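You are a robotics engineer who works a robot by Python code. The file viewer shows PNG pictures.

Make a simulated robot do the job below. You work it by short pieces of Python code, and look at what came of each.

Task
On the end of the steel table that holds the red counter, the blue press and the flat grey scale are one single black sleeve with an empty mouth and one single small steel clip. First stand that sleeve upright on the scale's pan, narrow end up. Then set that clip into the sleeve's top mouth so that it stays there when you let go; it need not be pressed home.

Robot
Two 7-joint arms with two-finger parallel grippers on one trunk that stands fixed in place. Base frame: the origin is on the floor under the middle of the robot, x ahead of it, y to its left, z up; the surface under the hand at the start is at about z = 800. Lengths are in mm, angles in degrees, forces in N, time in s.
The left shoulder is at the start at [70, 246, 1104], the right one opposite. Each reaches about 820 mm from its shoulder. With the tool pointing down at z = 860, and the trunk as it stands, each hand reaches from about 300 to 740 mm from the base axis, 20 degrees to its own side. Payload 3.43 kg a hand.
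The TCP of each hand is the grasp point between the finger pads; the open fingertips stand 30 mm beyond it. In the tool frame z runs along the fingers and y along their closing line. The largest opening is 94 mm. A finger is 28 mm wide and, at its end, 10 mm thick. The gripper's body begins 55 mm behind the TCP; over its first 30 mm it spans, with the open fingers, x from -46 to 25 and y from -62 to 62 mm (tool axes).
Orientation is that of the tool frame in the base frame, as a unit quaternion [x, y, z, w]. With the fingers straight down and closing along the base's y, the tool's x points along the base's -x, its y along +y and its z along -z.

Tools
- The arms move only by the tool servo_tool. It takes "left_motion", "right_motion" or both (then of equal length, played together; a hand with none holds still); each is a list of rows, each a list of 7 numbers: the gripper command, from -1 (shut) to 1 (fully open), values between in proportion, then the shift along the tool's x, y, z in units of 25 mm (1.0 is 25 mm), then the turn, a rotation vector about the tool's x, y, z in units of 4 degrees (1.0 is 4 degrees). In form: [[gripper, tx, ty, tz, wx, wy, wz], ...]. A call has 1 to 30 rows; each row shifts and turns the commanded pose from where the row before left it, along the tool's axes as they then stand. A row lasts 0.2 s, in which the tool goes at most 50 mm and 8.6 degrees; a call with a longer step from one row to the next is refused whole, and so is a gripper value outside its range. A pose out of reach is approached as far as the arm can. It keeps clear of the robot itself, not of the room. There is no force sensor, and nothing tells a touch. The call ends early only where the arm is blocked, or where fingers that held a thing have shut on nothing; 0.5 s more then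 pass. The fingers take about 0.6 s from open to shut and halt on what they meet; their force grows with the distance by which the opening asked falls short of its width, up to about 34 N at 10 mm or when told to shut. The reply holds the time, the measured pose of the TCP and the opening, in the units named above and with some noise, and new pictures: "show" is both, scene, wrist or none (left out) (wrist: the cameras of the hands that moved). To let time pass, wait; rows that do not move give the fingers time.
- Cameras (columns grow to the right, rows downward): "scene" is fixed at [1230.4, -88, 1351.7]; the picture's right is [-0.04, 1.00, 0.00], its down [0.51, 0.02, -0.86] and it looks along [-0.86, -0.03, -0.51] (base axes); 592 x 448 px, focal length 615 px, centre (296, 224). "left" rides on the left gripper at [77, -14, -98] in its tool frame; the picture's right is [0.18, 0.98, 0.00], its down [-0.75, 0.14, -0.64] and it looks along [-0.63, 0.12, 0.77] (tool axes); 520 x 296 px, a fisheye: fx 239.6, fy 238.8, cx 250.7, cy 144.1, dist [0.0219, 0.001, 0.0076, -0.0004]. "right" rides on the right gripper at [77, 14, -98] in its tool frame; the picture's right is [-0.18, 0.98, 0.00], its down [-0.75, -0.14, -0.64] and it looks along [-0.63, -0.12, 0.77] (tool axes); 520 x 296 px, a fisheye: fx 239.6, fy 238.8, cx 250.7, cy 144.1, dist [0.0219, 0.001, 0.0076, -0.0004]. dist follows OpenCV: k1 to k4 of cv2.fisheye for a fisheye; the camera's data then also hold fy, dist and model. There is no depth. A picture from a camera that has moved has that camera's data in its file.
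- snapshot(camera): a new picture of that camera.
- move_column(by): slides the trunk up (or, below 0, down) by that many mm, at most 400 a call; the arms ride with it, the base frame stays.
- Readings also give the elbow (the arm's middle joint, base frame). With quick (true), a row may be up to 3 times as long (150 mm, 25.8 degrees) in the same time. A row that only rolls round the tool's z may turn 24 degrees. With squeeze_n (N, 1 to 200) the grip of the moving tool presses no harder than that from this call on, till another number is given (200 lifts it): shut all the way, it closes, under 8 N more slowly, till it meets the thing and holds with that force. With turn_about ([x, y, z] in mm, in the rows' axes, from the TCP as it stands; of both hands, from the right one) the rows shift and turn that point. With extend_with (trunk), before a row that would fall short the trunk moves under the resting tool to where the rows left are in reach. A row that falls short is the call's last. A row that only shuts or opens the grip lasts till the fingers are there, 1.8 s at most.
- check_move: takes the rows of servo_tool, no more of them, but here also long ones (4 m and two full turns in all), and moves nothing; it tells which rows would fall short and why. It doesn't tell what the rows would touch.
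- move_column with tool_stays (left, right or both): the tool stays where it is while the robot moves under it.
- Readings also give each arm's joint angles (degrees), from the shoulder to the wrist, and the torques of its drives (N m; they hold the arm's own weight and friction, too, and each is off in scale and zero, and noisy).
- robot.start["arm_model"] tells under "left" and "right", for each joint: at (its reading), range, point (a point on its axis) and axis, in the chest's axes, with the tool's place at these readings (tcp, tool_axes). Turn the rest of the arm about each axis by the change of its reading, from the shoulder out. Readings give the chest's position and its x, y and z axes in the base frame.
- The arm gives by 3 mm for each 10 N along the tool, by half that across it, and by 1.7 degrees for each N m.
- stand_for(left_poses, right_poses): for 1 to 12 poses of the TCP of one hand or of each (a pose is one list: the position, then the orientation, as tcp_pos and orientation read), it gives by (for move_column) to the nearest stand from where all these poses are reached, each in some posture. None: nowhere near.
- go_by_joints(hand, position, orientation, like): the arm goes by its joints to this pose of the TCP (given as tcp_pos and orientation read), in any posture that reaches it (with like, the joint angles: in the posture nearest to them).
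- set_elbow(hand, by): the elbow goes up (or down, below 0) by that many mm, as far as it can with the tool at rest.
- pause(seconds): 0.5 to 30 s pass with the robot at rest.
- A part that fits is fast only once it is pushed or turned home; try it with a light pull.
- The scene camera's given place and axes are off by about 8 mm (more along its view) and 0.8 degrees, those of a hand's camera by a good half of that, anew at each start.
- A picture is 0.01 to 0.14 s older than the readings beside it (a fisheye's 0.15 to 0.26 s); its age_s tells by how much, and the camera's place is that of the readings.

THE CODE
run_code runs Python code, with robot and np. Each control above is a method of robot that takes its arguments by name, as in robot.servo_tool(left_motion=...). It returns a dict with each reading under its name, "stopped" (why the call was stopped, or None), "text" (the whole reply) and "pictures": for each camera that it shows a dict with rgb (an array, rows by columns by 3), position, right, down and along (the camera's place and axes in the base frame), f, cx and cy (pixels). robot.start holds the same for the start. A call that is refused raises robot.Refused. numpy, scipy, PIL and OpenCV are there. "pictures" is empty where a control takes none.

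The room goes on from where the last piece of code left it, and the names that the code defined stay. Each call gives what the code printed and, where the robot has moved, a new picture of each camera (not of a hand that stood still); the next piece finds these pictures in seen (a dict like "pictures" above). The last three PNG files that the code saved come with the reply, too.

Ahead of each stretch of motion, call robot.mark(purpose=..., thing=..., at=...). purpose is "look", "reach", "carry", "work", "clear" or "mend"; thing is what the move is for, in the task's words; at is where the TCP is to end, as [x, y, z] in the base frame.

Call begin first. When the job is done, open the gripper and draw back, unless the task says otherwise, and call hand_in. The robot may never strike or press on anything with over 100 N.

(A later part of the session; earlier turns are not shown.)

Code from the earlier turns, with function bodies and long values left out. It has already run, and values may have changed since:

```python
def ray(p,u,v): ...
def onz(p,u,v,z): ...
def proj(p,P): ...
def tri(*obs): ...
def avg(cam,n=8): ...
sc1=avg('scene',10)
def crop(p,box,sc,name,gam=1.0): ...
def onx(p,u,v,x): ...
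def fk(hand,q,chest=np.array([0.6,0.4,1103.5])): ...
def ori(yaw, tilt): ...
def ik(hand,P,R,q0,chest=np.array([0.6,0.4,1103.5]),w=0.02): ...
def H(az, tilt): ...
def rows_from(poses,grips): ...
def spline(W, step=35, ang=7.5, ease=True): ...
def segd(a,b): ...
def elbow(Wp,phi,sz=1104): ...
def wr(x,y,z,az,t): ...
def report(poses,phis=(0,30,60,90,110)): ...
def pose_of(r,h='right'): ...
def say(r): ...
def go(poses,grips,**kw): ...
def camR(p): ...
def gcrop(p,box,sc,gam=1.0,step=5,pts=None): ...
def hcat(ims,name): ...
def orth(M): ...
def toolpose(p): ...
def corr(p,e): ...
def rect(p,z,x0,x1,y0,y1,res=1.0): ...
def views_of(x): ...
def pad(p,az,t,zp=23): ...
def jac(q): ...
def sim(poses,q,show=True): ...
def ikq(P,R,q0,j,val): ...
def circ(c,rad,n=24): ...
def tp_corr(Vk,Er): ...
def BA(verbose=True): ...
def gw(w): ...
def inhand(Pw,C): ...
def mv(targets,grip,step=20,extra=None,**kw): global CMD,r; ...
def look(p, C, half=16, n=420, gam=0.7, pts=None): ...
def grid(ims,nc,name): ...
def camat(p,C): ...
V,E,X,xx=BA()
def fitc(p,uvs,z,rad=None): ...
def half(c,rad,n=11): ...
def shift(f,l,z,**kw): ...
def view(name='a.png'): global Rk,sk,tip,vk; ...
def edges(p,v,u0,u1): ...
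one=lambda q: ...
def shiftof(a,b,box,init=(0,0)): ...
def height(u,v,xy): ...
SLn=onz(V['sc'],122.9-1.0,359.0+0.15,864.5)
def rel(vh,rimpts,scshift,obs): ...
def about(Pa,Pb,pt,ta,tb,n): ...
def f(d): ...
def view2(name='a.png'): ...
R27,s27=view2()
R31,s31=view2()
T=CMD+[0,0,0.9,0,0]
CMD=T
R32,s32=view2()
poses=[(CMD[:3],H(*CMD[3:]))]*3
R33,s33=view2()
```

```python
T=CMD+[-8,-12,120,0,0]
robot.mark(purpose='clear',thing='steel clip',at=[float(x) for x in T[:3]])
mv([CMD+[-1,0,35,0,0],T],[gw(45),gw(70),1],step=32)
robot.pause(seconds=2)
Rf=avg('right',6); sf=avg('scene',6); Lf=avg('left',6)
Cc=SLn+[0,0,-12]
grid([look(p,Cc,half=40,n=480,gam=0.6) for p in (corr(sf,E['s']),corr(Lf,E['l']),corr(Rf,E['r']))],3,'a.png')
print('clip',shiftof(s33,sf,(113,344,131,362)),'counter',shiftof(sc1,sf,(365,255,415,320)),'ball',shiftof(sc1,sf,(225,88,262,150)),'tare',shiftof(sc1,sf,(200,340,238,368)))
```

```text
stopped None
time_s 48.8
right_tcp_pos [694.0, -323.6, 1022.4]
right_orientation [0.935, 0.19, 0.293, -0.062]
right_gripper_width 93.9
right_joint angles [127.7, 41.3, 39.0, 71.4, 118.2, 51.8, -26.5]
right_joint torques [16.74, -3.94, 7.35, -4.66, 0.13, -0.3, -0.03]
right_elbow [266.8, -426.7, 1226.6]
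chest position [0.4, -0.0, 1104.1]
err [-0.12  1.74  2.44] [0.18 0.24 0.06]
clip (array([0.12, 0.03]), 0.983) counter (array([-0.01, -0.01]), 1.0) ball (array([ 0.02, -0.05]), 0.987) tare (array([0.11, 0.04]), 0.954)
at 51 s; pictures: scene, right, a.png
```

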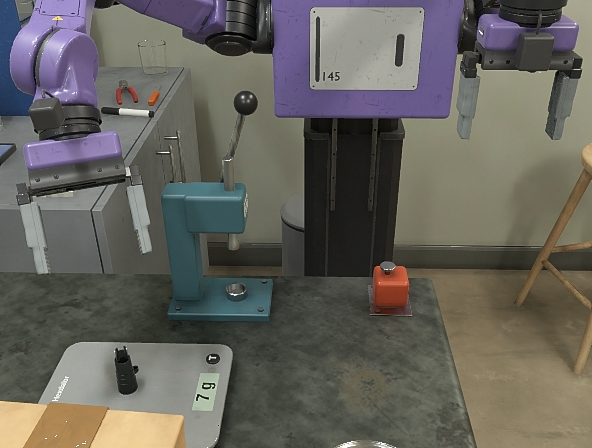

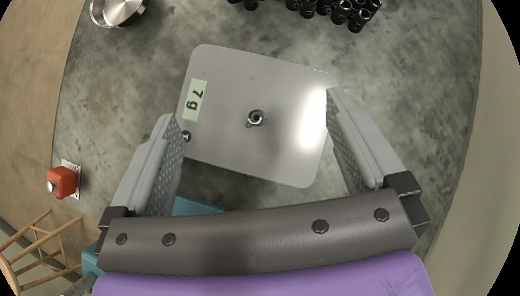

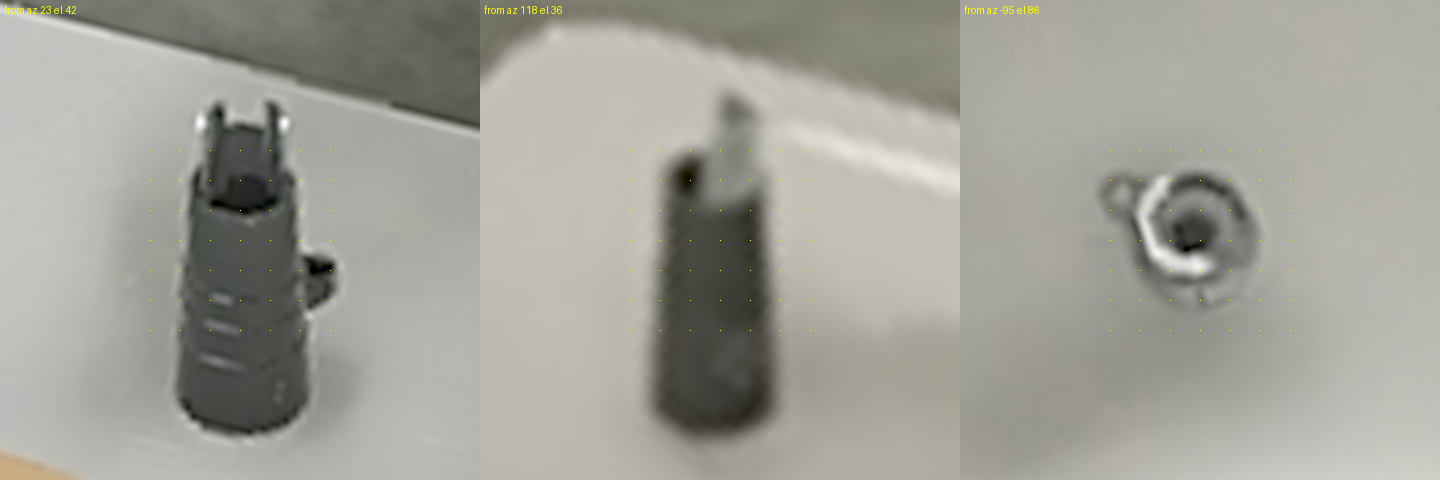

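Request:
hand_in()

```text
Handed in.
```

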